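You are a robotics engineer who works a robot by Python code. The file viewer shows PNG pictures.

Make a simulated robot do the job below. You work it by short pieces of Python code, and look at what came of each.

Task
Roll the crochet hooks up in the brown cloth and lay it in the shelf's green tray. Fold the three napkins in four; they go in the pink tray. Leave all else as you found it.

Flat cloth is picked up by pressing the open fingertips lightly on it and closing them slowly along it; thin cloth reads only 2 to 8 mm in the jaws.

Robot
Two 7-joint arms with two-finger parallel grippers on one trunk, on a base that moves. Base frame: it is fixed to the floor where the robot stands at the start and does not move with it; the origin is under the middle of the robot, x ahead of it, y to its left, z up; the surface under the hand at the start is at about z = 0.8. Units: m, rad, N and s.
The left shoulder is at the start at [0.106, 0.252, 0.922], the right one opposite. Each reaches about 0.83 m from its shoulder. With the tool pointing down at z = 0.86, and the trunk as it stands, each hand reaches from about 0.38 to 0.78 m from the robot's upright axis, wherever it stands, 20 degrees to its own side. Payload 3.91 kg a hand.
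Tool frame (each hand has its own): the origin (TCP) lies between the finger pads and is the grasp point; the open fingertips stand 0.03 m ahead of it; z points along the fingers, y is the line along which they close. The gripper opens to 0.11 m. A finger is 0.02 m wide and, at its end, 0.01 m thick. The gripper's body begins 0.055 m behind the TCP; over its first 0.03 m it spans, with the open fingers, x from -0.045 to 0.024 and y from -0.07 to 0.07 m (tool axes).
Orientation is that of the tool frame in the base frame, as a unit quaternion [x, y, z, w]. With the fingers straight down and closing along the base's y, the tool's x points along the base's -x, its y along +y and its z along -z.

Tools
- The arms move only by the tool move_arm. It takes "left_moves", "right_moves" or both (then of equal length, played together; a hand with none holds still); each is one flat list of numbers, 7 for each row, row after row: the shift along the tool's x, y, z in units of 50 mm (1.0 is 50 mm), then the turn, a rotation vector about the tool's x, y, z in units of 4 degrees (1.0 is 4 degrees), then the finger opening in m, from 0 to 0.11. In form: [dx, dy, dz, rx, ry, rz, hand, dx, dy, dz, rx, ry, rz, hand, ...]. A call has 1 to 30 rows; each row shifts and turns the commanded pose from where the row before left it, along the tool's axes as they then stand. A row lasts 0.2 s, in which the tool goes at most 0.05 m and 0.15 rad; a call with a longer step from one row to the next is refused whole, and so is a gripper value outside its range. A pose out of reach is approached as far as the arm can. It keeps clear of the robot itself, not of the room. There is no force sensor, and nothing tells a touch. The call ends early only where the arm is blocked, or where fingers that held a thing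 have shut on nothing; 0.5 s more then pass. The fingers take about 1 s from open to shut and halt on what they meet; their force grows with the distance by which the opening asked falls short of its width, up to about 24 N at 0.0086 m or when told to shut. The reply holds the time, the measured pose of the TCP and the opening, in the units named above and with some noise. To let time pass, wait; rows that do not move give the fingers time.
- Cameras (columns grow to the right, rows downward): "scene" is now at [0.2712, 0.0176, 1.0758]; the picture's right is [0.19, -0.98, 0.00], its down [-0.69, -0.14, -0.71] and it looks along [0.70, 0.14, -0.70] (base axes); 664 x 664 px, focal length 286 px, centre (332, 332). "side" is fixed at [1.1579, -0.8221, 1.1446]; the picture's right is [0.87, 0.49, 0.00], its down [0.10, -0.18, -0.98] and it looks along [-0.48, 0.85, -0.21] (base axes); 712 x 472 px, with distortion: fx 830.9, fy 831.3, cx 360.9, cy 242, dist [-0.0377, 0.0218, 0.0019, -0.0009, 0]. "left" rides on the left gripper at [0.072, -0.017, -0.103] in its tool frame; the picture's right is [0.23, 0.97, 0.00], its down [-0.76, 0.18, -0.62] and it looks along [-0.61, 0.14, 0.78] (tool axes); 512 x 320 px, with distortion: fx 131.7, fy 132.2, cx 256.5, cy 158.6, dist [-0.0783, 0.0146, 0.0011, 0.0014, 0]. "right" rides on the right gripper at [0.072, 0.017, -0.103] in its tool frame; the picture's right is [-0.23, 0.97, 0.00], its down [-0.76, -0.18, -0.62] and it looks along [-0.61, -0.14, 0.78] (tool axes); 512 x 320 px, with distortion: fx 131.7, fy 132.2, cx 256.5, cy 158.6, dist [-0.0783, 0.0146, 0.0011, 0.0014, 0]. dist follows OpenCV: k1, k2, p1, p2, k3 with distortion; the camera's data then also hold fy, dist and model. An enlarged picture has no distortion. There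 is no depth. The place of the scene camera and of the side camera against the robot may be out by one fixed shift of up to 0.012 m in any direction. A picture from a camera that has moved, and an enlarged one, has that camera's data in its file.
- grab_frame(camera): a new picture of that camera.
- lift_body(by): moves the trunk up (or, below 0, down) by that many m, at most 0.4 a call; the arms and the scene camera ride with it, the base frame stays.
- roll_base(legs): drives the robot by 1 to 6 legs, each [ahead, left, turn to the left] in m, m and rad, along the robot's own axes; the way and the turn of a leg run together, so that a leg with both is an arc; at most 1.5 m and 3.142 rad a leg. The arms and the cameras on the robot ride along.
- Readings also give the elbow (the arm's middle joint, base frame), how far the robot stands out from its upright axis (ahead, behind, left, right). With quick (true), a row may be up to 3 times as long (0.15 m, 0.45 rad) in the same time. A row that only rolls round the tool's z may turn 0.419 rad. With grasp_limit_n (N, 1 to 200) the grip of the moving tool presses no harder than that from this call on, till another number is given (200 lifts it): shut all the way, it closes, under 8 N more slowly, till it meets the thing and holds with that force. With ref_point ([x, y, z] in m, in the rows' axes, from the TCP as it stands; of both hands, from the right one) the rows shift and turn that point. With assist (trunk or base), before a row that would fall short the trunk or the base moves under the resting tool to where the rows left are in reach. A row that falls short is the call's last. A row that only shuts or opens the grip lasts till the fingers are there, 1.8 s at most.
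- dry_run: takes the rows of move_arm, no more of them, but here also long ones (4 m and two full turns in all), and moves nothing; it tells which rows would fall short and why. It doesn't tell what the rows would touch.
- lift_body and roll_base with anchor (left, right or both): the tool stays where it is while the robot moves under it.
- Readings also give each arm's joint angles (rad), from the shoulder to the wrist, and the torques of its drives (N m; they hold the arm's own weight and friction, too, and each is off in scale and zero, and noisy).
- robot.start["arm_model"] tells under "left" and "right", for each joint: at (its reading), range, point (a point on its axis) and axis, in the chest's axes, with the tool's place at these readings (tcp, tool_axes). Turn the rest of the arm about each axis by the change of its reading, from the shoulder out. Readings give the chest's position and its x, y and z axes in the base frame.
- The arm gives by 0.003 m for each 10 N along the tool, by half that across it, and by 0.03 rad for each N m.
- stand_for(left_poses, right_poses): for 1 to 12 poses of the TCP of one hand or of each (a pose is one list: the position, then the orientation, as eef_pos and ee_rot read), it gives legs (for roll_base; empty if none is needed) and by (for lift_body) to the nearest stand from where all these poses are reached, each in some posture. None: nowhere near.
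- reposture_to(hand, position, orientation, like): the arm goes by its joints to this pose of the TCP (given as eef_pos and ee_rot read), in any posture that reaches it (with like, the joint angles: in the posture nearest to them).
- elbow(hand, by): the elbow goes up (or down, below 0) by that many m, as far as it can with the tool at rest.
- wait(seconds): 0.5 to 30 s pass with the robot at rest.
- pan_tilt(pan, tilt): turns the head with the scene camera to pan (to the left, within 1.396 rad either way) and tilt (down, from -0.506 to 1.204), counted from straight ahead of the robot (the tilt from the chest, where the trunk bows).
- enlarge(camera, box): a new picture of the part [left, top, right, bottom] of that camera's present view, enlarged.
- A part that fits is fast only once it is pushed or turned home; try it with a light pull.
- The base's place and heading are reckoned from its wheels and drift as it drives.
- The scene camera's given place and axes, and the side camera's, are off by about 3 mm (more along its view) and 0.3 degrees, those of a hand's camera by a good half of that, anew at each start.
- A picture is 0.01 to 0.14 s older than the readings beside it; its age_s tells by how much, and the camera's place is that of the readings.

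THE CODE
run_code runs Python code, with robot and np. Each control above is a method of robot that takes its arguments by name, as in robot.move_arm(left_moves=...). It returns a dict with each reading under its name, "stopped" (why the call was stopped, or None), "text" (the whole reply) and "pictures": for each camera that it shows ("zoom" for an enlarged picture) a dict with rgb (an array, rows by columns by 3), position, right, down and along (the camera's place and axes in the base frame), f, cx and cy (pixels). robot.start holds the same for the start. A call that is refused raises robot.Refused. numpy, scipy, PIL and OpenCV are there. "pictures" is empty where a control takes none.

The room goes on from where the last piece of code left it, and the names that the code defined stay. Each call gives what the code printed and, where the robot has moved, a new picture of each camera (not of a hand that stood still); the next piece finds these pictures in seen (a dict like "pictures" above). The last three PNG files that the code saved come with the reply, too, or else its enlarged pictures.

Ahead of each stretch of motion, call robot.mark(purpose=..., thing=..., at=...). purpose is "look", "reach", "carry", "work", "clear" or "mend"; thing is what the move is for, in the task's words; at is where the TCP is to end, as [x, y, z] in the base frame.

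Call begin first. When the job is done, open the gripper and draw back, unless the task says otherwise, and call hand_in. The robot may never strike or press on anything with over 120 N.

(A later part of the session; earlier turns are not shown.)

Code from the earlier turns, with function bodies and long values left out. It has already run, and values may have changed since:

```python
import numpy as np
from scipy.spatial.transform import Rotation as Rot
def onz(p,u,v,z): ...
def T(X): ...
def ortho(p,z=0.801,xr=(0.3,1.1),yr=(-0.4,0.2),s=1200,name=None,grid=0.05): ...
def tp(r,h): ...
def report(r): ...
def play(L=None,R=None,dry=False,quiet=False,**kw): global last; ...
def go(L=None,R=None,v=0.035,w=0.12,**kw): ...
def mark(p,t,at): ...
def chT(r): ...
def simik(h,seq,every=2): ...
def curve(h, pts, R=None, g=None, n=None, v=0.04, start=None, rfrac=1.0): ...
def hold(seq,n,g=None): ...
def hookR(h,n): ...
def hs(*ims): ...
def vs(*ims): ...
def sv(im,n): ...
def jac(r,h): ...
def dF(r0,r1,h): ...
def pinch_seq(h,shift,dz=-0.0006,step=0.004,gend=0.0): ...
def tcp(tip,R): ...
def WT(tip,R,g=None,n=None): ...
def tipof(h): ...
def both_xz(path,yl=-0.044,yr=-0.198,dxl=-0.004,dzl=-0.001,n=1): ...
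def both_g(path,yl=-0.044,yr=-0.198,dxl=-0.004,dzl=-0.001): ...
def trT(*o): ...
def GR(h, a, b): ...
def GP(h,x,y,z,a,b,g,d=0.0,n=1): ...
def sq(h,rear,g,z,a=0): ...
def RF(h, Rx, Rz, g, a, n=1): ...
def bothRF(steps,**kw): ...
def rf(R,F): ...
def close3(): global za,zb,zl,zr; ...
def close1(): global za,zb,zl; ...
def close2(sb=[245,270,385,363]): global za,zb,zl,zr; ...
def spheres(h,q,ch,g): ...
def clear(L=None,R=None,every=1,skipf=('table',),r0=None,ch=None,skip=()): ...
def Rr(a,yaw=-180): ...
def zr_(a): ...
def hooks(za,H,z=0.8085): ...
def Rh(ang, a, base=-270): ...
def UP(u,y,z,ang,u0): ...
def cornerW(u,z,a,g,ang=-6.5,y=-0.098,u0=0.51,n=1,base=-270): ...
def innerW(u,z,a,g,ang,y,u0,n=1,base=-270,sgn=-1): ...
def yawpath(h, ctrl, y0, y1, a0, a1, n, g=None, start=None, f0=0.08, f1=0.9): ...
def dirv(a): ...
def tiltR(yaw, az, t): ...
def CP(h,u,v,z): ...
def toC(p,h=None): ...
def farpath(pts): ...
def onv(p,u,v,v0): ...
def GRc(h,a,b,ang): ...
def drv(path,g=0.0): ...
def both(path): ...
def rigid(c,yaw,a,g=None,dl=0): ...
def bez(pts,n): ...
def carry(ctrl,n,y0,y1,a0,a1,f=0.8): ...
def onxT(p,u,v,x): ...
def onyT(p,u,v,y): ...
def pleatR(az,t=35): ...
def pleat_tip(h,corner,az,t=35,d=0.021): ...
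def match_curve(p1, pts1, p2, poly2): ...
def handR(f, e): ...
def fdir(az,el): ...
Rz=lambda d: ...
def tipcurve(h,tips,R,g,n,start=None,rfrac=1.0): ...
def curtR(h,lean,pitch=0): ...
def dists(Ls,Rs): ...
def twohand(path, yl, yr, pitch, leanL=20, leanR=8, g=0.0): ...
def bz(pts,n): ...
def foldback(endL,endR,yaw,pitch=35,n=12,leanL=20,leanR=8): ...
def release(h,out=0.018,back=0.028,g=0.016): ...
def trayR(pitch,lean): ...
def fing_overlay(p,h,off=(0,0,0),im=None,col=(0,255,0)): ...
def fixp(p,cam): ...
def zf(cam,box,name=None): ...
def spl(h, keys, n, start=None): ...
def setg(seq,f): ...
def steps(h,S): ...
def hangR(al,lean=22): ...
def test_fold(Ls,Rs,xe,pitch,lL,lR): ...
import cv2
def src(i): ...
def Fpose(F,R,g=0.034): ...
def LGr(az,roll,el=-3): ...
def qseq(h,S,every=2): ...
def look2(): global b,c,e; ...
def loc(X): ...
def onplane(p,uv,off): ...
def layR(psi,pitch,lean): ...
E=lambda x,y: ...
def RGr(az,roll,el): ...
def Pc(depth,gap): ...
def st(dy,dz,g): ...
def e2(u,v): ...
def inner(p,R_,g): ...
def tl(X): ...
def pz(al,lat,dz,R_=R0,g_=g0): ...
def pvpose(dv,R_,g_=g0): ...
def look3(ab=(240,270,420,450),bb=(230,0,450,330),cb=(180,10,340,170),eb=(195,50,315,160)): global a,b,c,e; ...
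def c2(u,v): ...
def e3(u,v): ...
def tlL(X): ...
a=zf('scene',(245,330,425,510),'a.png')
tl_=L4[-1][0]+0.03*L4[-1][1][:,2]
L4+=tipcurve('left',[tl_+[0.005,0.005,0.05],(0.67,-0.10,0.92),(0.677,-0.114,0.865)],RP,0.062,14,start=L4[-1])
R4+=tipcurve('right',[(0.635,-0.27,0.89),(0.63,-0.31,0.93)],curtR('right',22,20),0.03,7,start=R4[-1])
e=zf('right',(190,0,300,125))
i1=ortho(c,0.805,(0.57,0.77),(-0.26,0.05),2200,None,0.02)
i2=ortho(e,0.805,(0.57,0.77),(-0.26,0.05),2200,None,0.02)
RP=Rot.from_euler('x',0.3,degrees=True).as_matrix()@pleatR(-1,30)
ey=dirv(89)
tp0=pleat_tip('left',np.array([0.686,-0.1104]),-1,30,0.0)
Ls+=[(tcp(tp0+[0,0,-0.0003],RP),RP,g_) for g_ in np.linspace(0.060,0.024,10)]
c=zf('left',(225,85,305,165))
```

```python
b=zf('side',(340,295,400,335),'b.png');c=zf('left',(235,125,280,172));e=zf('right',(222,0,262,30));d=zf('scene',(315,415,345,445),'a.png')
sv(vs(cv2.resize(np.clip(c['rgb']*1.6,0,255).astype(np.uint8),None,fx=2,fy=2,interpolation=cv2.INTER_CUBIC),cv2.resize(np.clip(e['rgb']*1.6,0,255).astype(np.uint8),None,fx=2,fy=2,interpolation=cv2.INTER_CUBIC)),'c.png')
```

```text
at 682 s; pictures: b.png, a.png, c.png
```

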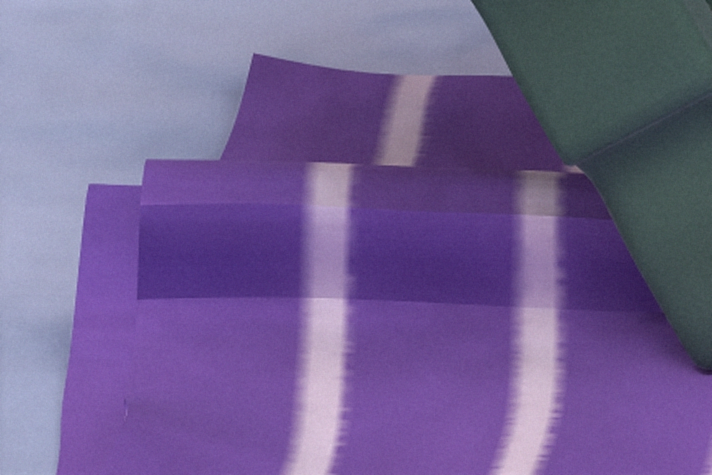

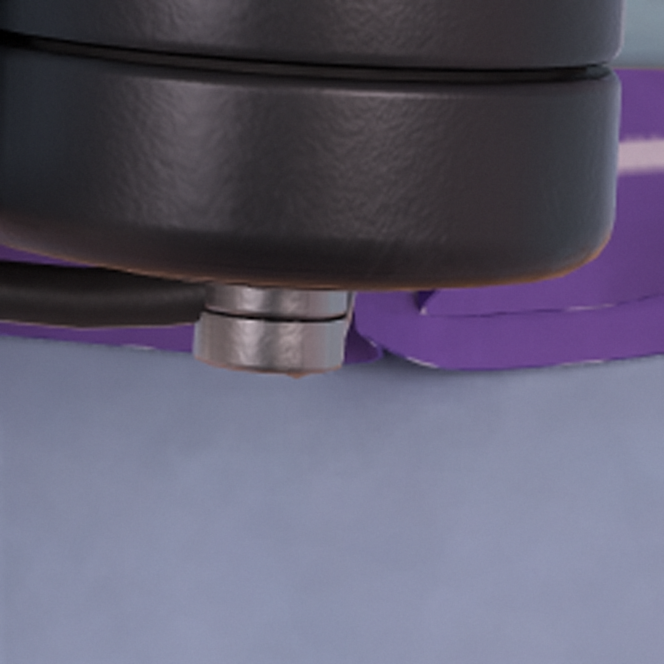

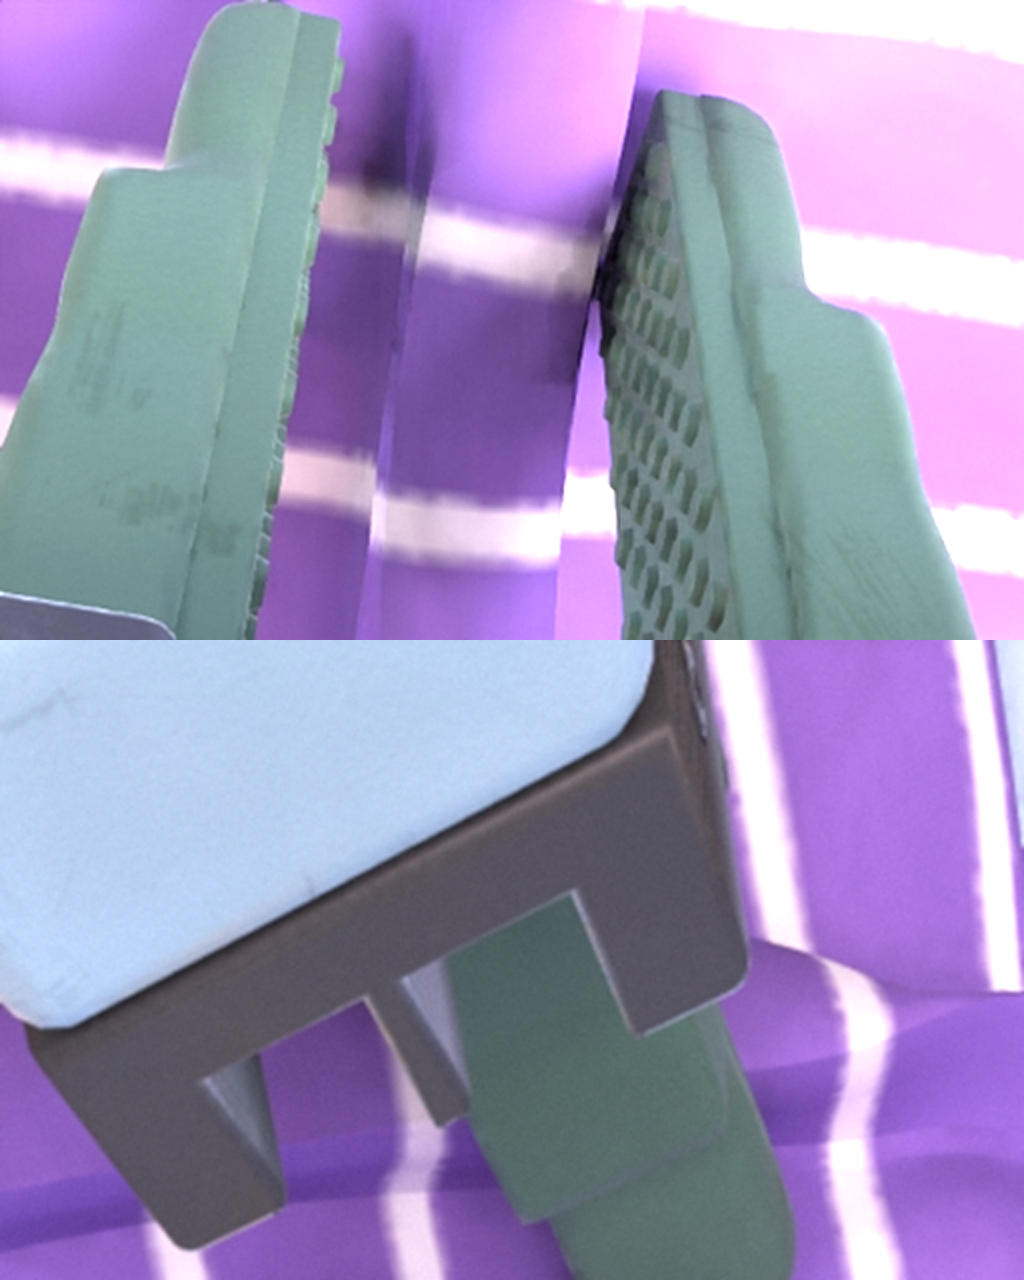

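```python
mark('mend','purple napkin',tcp(tp0,RP))
Ls=[(tcp(tp0+[0,0,-0.0003],RP),RP,g_) for g_ in np.linspace(0.029,0.054,6)]
r=play(Ls,None);look2()
c=zf('left',(205,85,325,165));sv(cv2.resize(c['rgb'],None,fx=2,fy=2,interpolation=cv2.INTER_CUBIC),'c.png')
```

```text
l P [ 0.6793 -0.11    0.8323] err [0.4 0.4 4.9] rot0.2 g 0.0538 q [ 1.14  0.22 -1.73  1.62 -2.68  1.34  1.61] elb [0.54 0.18 1.08]
r P [ 0.6239 -0.3233  0.9562] err [ 3.4 -2.   0.1] rot0.8 g 0.0297 q [ 1.67  1.1  -2.04  2.24 -2.15  0.72 -0.3 ] elb [ 0.44 -0.65  1.24]
at 685 s; pictures: scene, left, side, b.png, a.png, c.png
```

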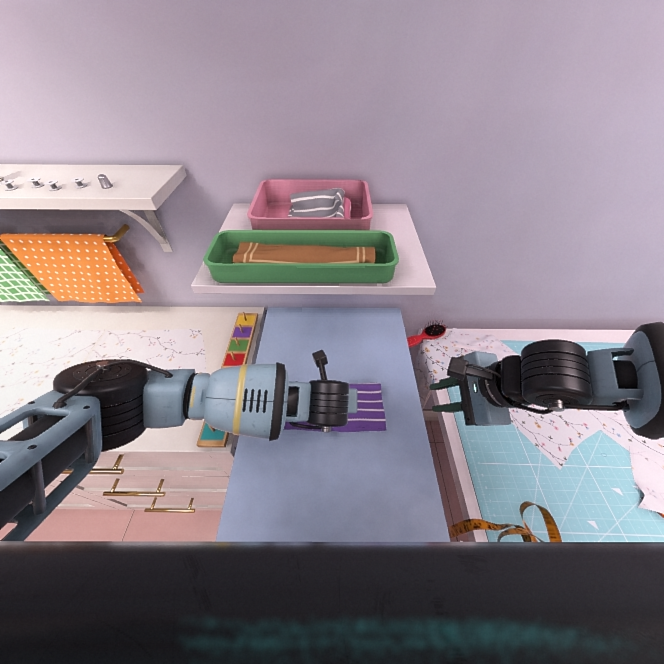

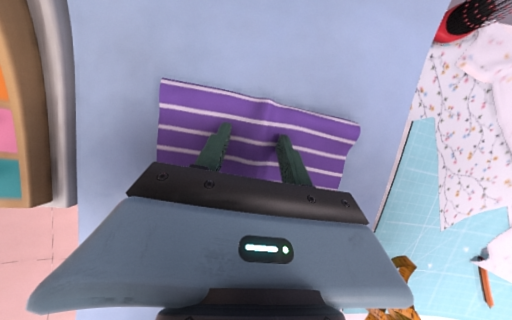

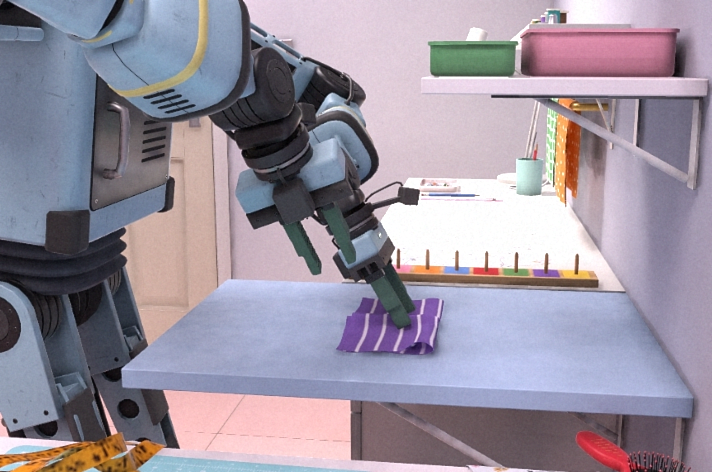

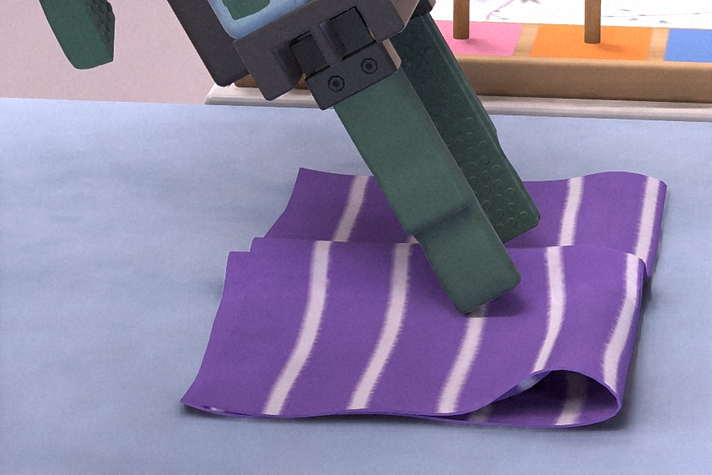

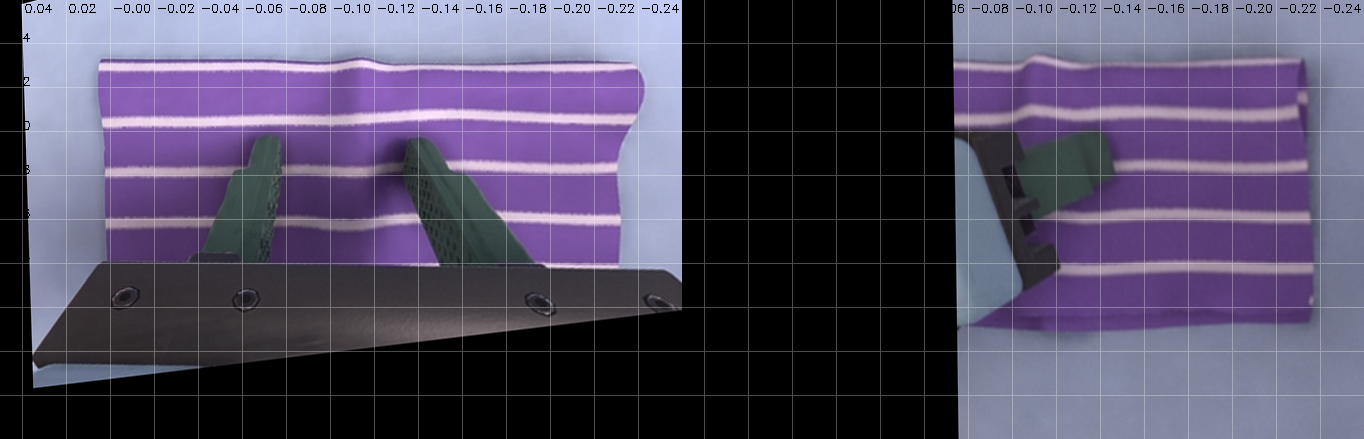

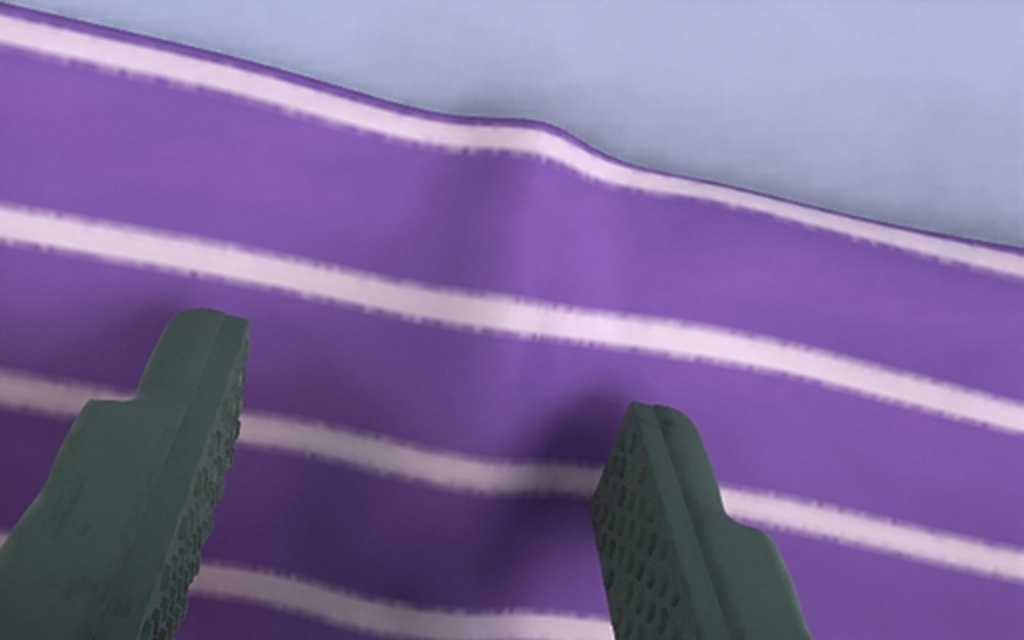

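```python
tp1=tp0-0.0065*ey
Ls=[(tcp(p_,RP),RP,0.054) for p_ in (tp0+[0,0,0.005],tp0-0.002*ey+[0,0,0.009],tp1+[0,0,0.009],tp1+[0,0,0.004],tp1,tp1+[0,0,-0.0003])]
Ls+=[(tcp(tp1+[0,0,-0.0003],RP),RP,g_) for g_ in np.linspace(0.050,0.026,7)]
mark('reach','purple napkin',Ls[-1][0])
r=play(Ls,None);look2()
c=zf('left',(225,85,305,165));sv(cv2.resize(c['rgb'],None,fx=2,fy=2,interpolation=cv2.INTER_CUBIC),'c.png')
```

```text
l P [ 0.6788 -0.1162  0.8322] err [-0.   0.7  4.8] rot0.3 g 0.0258 q [ 1.15  0.2  -1.74  1.6  -2.67  1.33  1.62] elb [0.54 0.18 1.08]
r P [ 0.6238 -0.3231  0.9561] err [ 3.3 -1.9 -0. ] rot0.8 g 0.0297 q [ 1.67  1.1  -2.04  2.24 -2.15  0.72 -0.3 ] elb [ 0.44 -0.65  1.24]
at 688 s; pictures: scene, left, side, b.png, a.png, c.png
```

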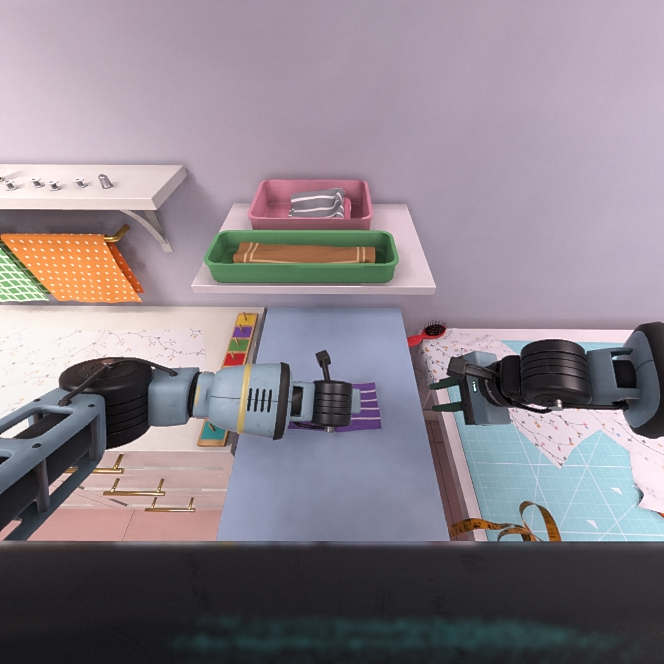

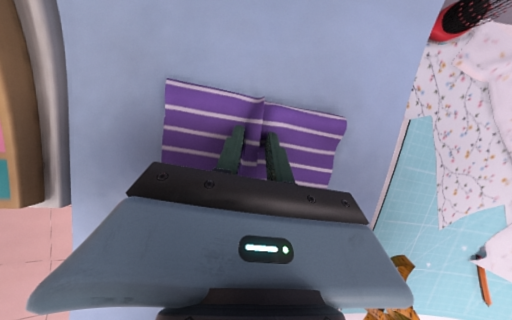

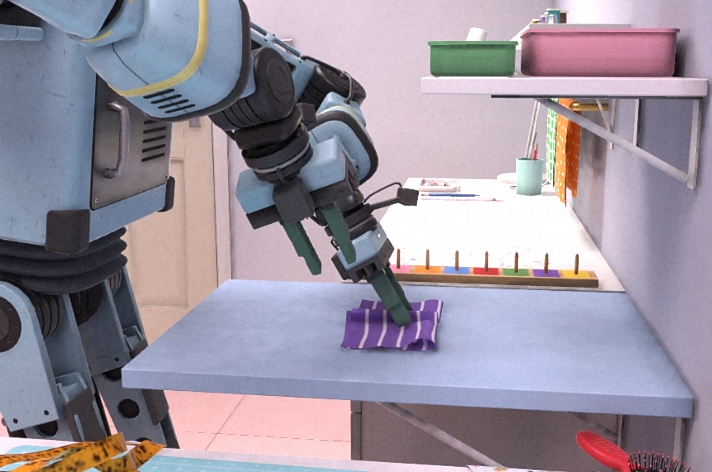

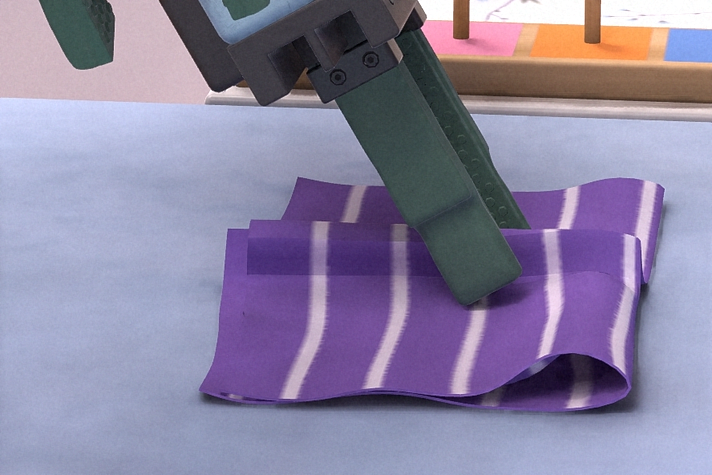

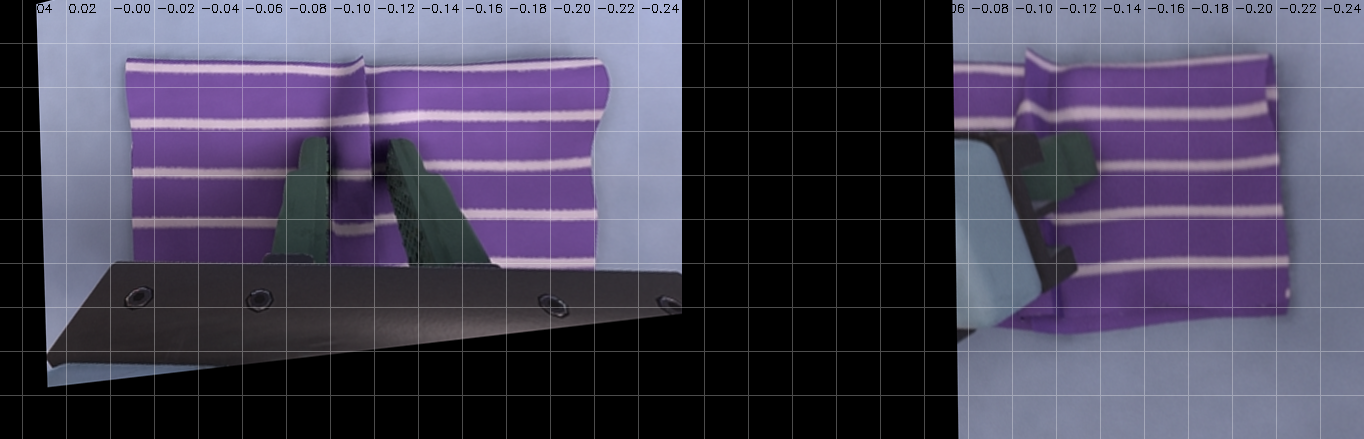

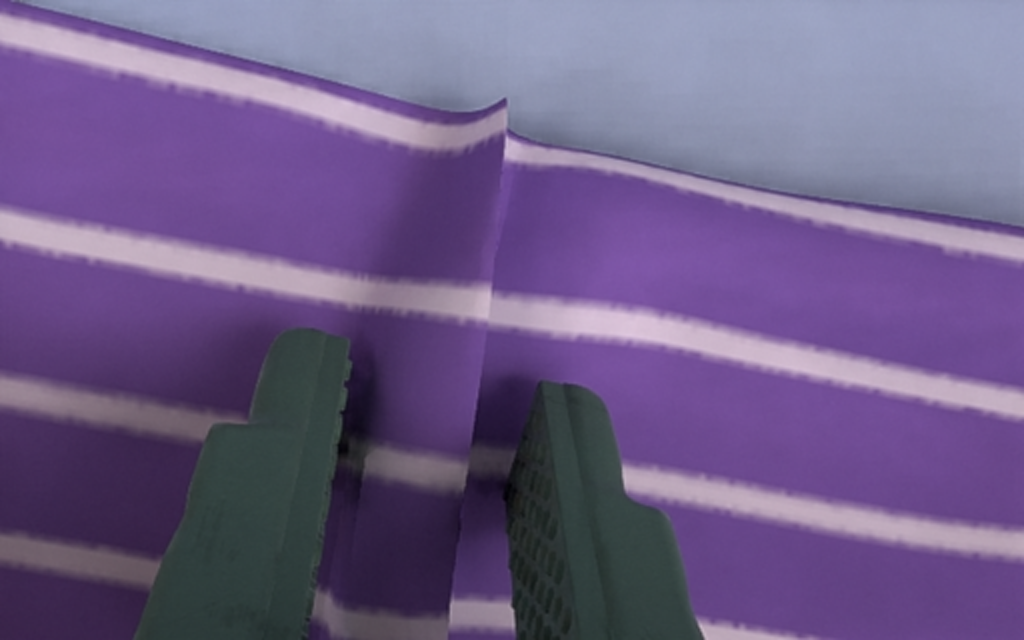

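```python
Ls=[(tcp(tp1+[0,0,-0.0003],RP),RP,g_) for g_ in (0.0225,0.019,0.0155,0.0155)]
r=play(Ls,None);look2()
c=zf('left',(225,85,305,165));sv(cv2.resize(np.clip(c['rgb']*1.3,0,255).astype(np.uint8),None,fx=2,fy=2,interpolation=cv2.INTER_CUBIC),'c.png')
```

```text
l P [ 0.679  -0.1166  0.8323] err [0.2 0.3 4.9] rot0.4 g 0.0154 q [ 1.15  0.2  -1.74  1.6  -2.66  1.33  1.62] elb [0.54 0.18 1.08]
r P [ 0.6238 -0.3231  0.9561] err [ 3.3 -1.9 -0. ] rot0.8 g 0.0297 q [ 1.67  1.1  -2.04  2.24 -2.15  0.72 -0.3 ] elb [ 0.44 -0.65  1.24]
at 690 s; pictures: scene, left, side, b.png, a.png, c.png
```

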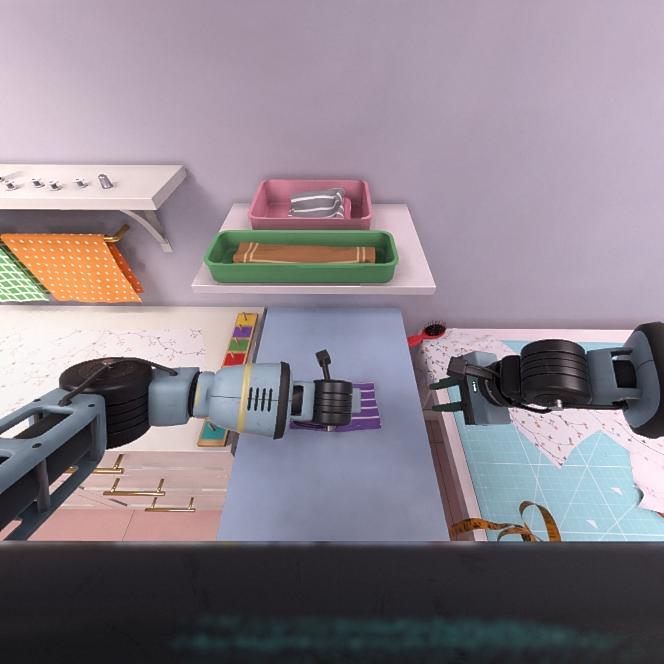

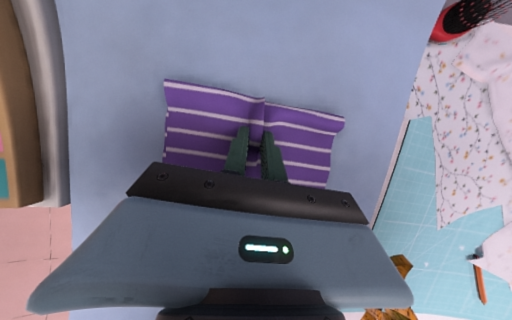

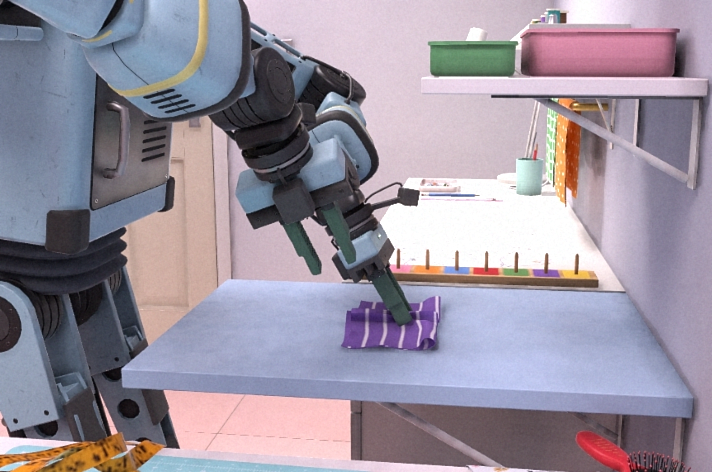

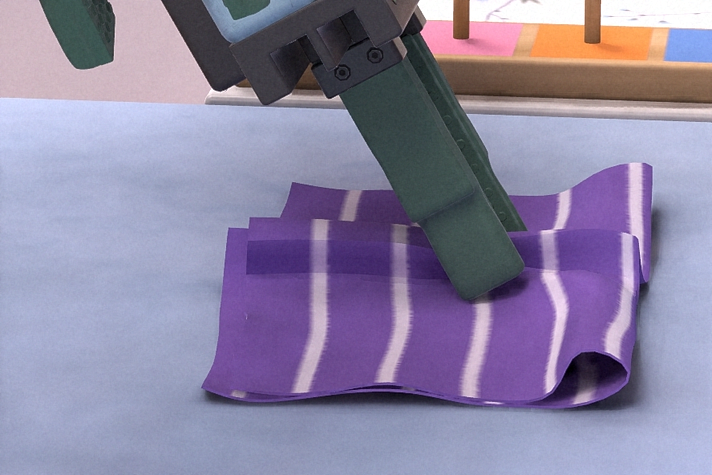

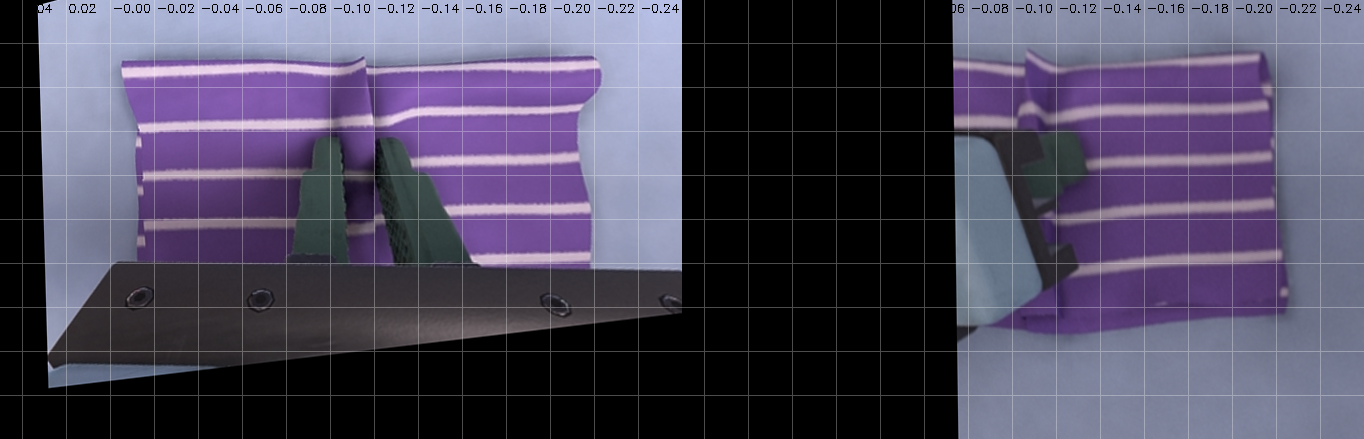

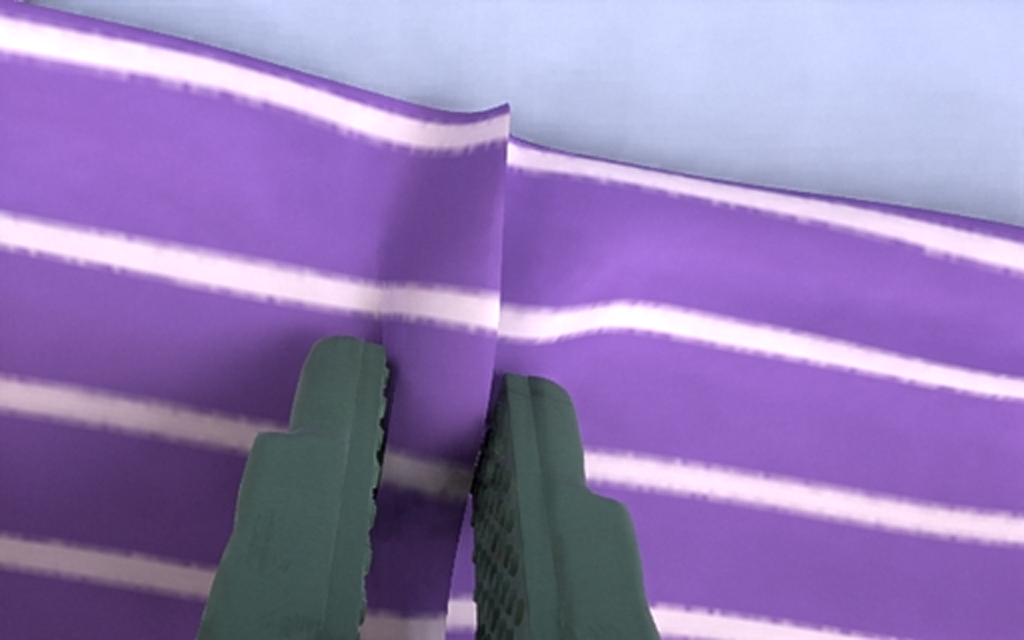

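```python
Ls=[(tcp(tp1+[0,0,dz_],RP),RP,g_) for dz_,g_ in [(-0.0003,0.012),(-0.0003,0.012),(0.0,0.0),(0.0005,0.0),(0.002,0.0),(0.0035,0.0),(0.0035,0.0)]]
r=play(Ls,None);look2()
c=zf('left',(225,85,305,165));sv(cv2.resize(np.clip(c['rgb']*1.3,0,255).astype(np.uint8),None,fx=2,fy=2,interpolation=cv2.INTER_CUBIC),'c.png')
```

```text
l P [ 0.6787 -0.1161  0.8337] err [-0.1  0.9  2.5] rot0.4 g 0.0095 q [ 1.15  0.2  -1.74  1.61 -2.66  1.34  1.62] elb [0.54 0.18 1.08]
r P [ 0.6243 -0.3231  0.9564] err [ 3.8 -1.9  0.3] rot0.8 g 0.0297 q [ 1.67  1.1  -2.04  2.24 -2.15  0.72 -0.3 ] elb [ 0.44 -0.65  1.24]
at 692 s; pictures: scene, left, side, b.png, a.png, c.png
```

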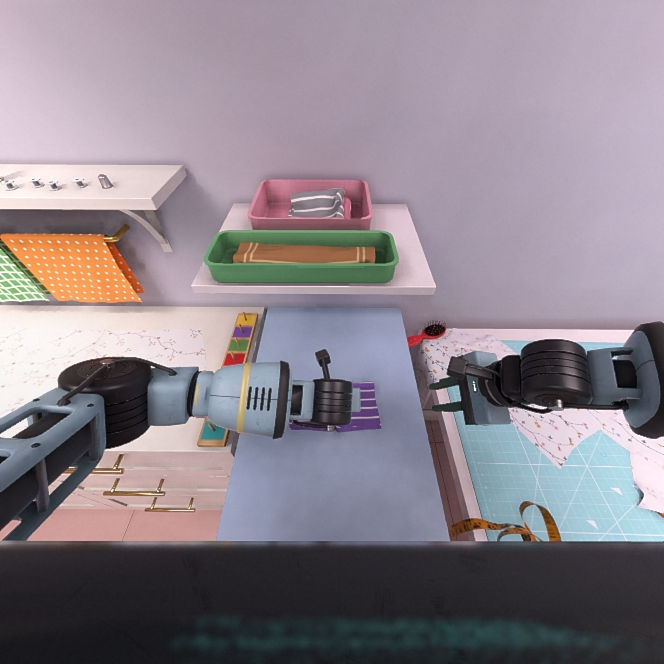

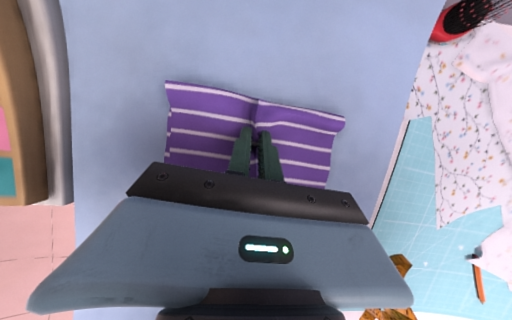

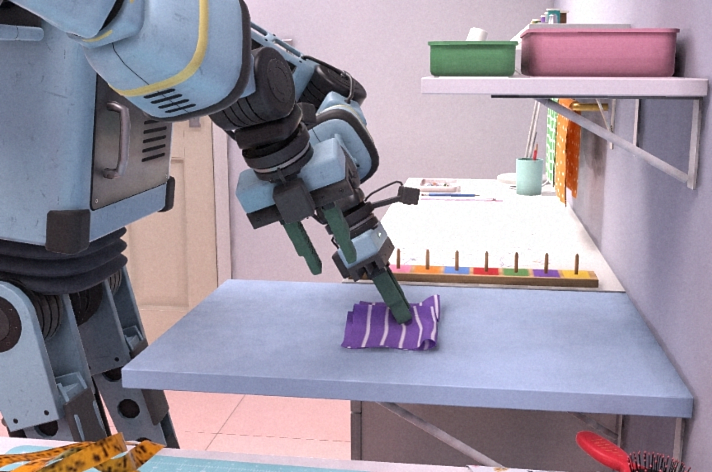

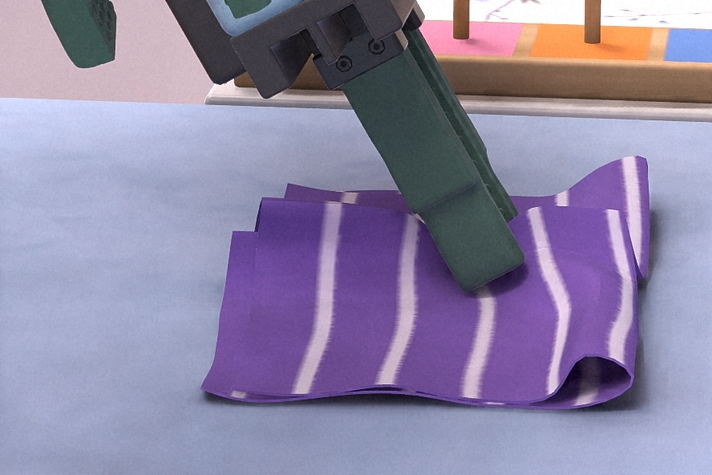

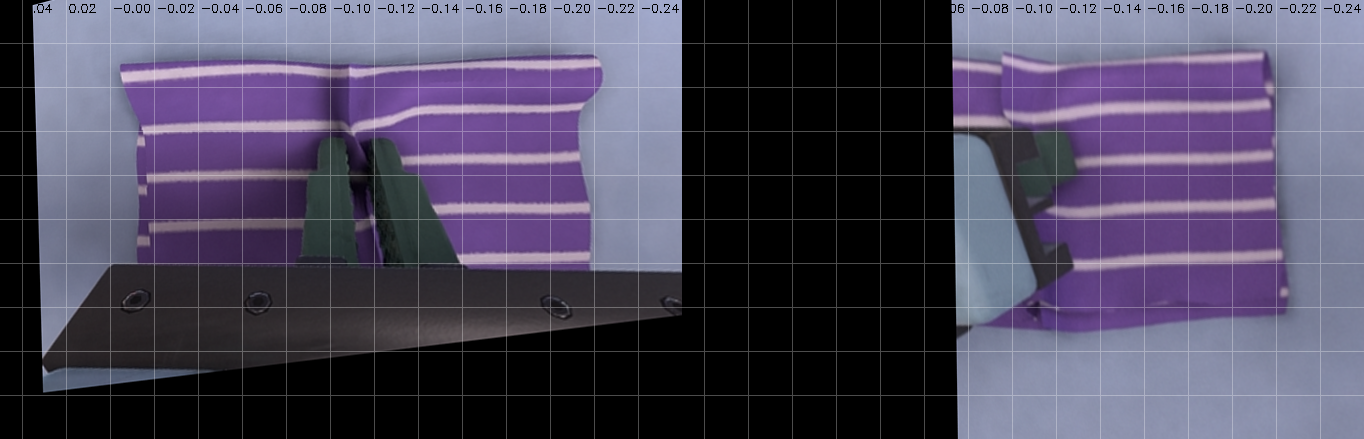

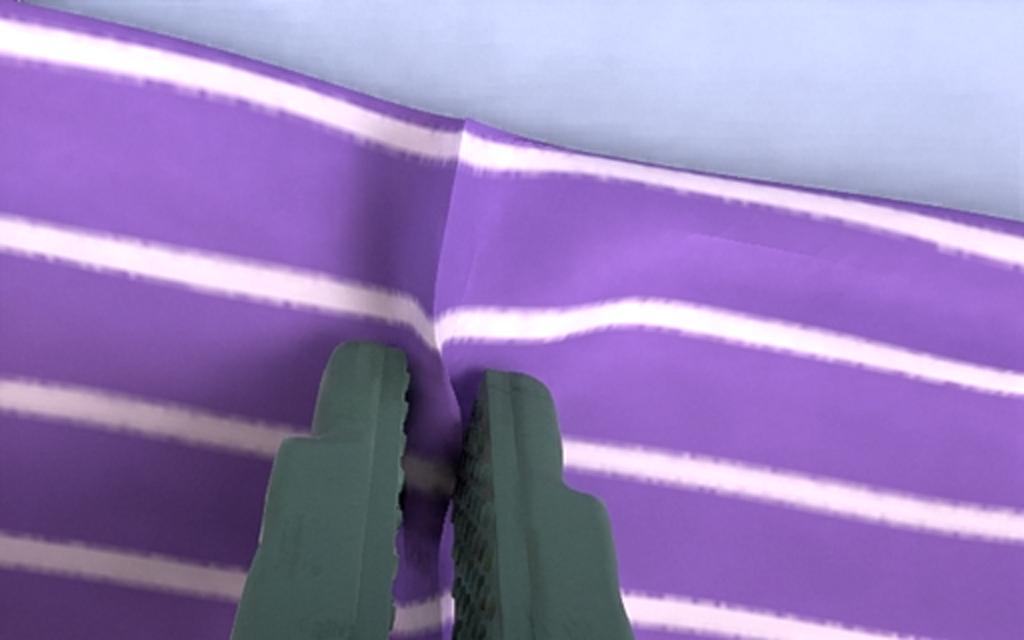

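```python
Ls=[(tcp(tp1+[0,0,dz_],RP),RP,g_) for dz_,g_ in [(0.003,0.013),(0.003,0.013)]]
r=play(Ls,None)
c=zf('left',(235,105,285,165));sv(cv2.resize(np.clip(c['rgb']*1.5,0,255).astype(np.uint8),None,fx=2,fy=2,interpolation=cv2.INTER_CUBIC),'c.png');b=zf('side',(330,280,450,360),'b.png')
```

```text
l P [ 0.679  -0.1157  0.8333] err [0.1 1.2 2.6] rot0.3 g 0.0134 q [ 1.15  0.2  -1.74  1.6  -2.66  1.33  1.62] elb [0.54 0.18 1.08]
r P [ 0.6242 -0.3232  0.9563] err [ 3.7 -2.   0.2] rot0.8 g 0.0297 q [ 1.67  1.1  -2.04  2.24 -2.15  0.72 -0.3 ] elb [ 0.44 -0.65  1.24]
at 692 s; pictures: scene, left, side, c.png, b.png
```

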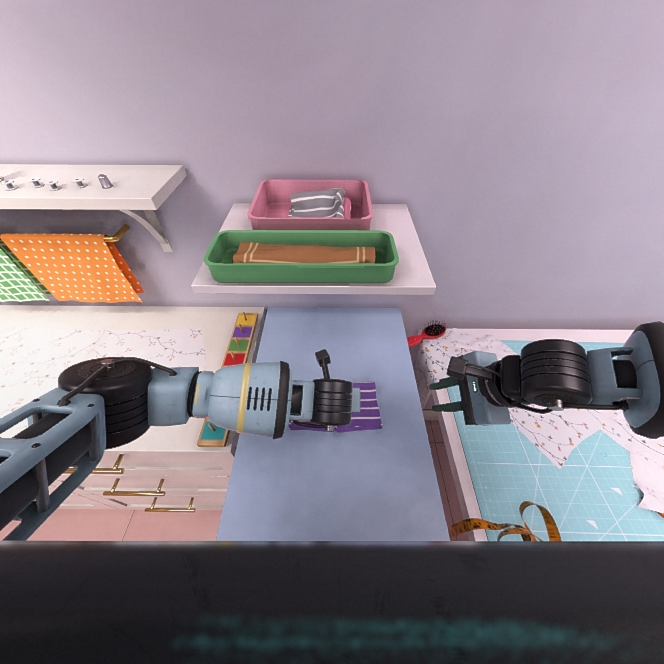

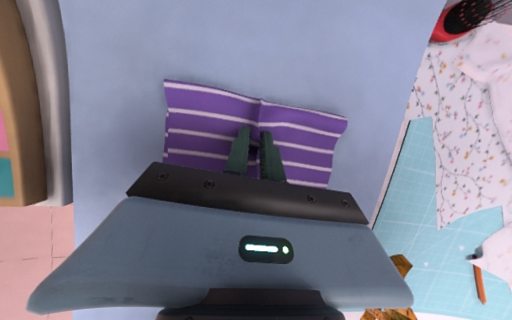

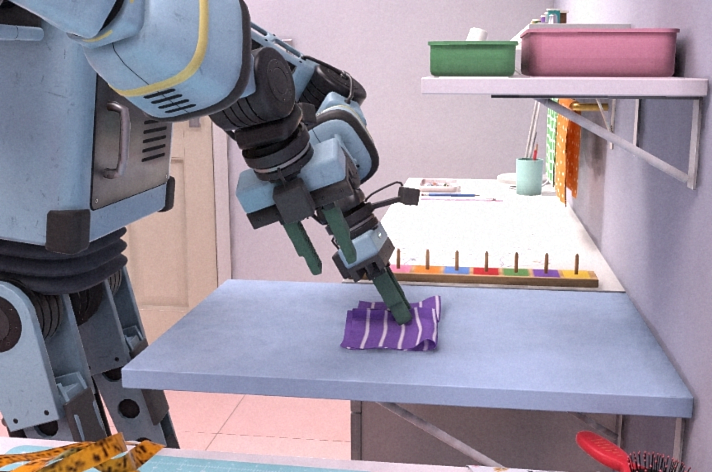

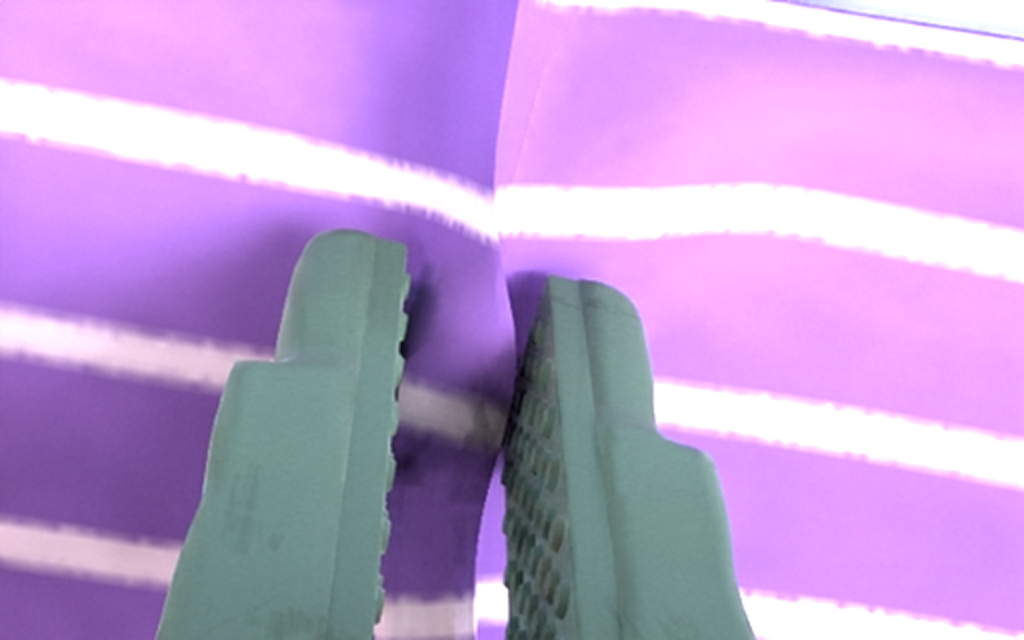

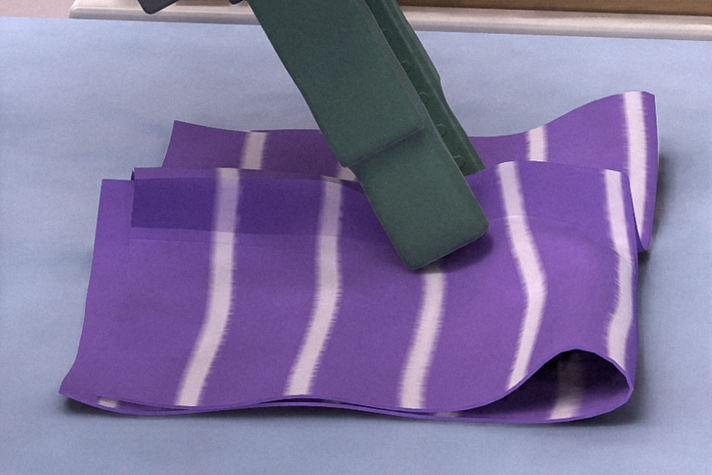

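```python
mark('mend','purple napkin',tcp(tp1,RP))
Ls=[(tcp(tp1+[dx_,0,dz_],RP),RP,g_) for dx_,dz_,g_ in [(0,0.006,0.016),(0.001,0.009,0.021),(0.003,0.010,0.024)]]
r=play(Ls,None)
c=zf('left',(225,90,295,172));sv(cv2.resize(np.clip(c['rgb']*1.3,0,255).astype(np.uint8),None,fx=2,fy=2,interpolation=cv2.INTER_CUBIC),'c.png');b=zf('side',(330,280,450,360),'b.png')
e=zf('right',(215,0,285,45));sv(cv2.resize(np.clip(e['rgb']*1.3,0,255).astype(np.uint8),None,fx=2,fy=2,interpolation=cv2.INTER_CUBIC),'a.png')
```

```text
l P [ 0.6817 -0.1156  0.8402] err [-0.1  1.3  2.5] rot0.3 g 0.0244 q [ 1.16  0.21 -1.73  1.61 -2.65  1.34  1.61] elb [0.54 0.18 1.09]
r P [ 0.6243 -0.3231  0.9561] err [ 3.8 -1.9 -0. ] rot0.8 g 0.0297 q [ 1.67  1.1  -2.04  2.24 -2.15  0.72 -0.3 ] elb [ 0.44 -0.65  1.24]
at 693 s; pictures: scene, left, side, c.png, b.png, a.png
```

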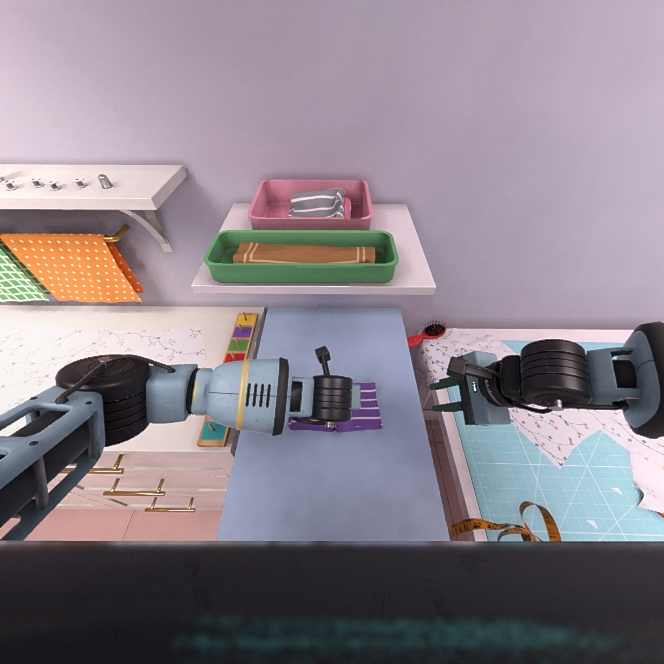

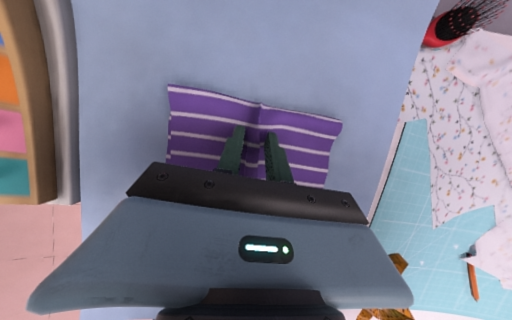

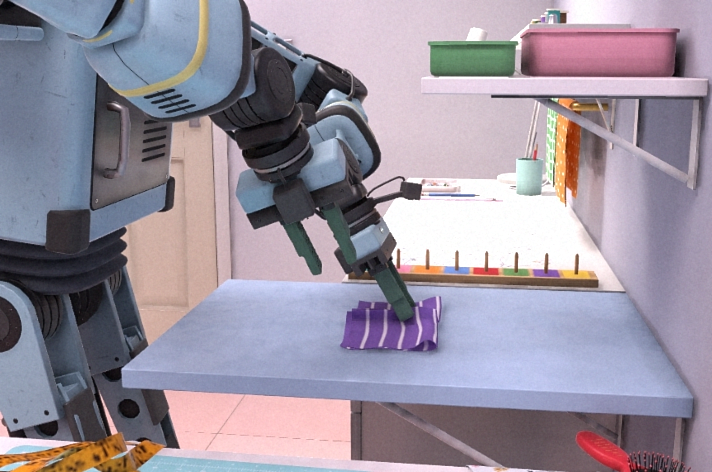

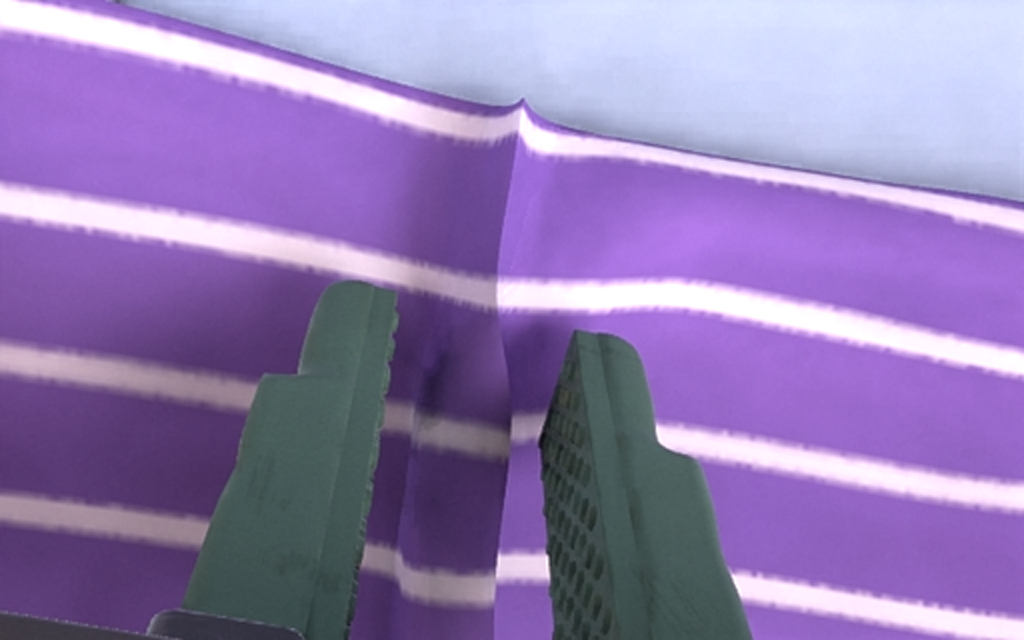

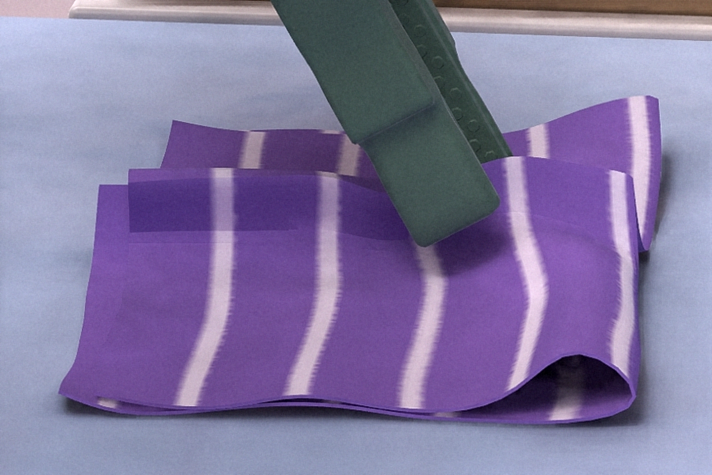

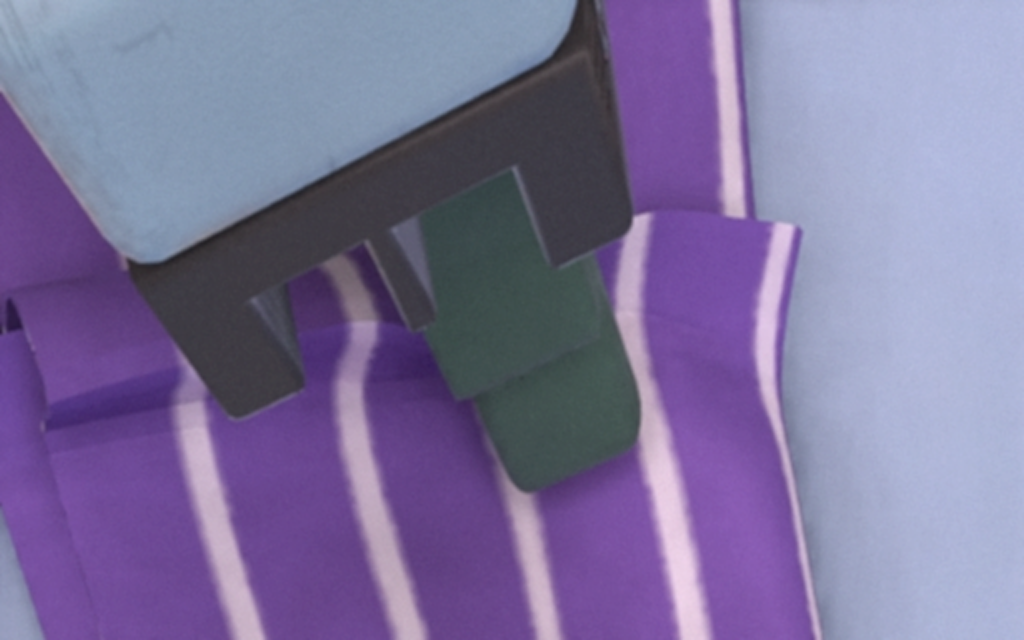

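```python
tp2=tp1+[0.016,0.0005,0.008]
Ls=[(tcp(p_,RP),RP,g_) for p_,g_ in [(tp1+[0.009,0,0.010],0.022),(tp2+[0,0,0.001],0.018),(tp2,0.012),(tp2,0.0),(tp2,0.0)]]
r=play(Ls,None)
def look4():
    global b,c,e
    c=zf('left',(205,70,315,175));sv(cv2.resize(np.clip(c['rgb']*1.3,0,255).astype(np.uint8),None,fx=2,fy=2,interpolation=cv2.INTER_CUBIC),'c.png');b=zf('side',(325,265,465,360),'b.png')
    e=zf('right',(200,0,300,110));sv(cv2.resize(np.clip(e['rgb']*1.3,0,255).astype(np.uint8),None,fx=2,fy=2,interpolation=cv2.INTER_CUBIC),'a.png')
look4()
```

```text
l P [ 0.6948 -0.1156  0.838 ] err [0.  0.8 2.3] rot0.3 g 0.0025 q [ 1.16  0.2  -1.72  1.57 -2.64  1.31  1.58] elb [0.54 0.18 1.09]
r P [ 0.6241 -0.3232  0.956 ] err [ 3.6 -1.9 -0.1] rot0.8 g 0.0297 q [ 1.67  1.1  -2.04  2.24 -2.15  0.72 -0.3 ] elb [ 0.44 -0.65  1.24]
at 695 s; pictures: scene, left, side, c.png, b.png, a.png
```

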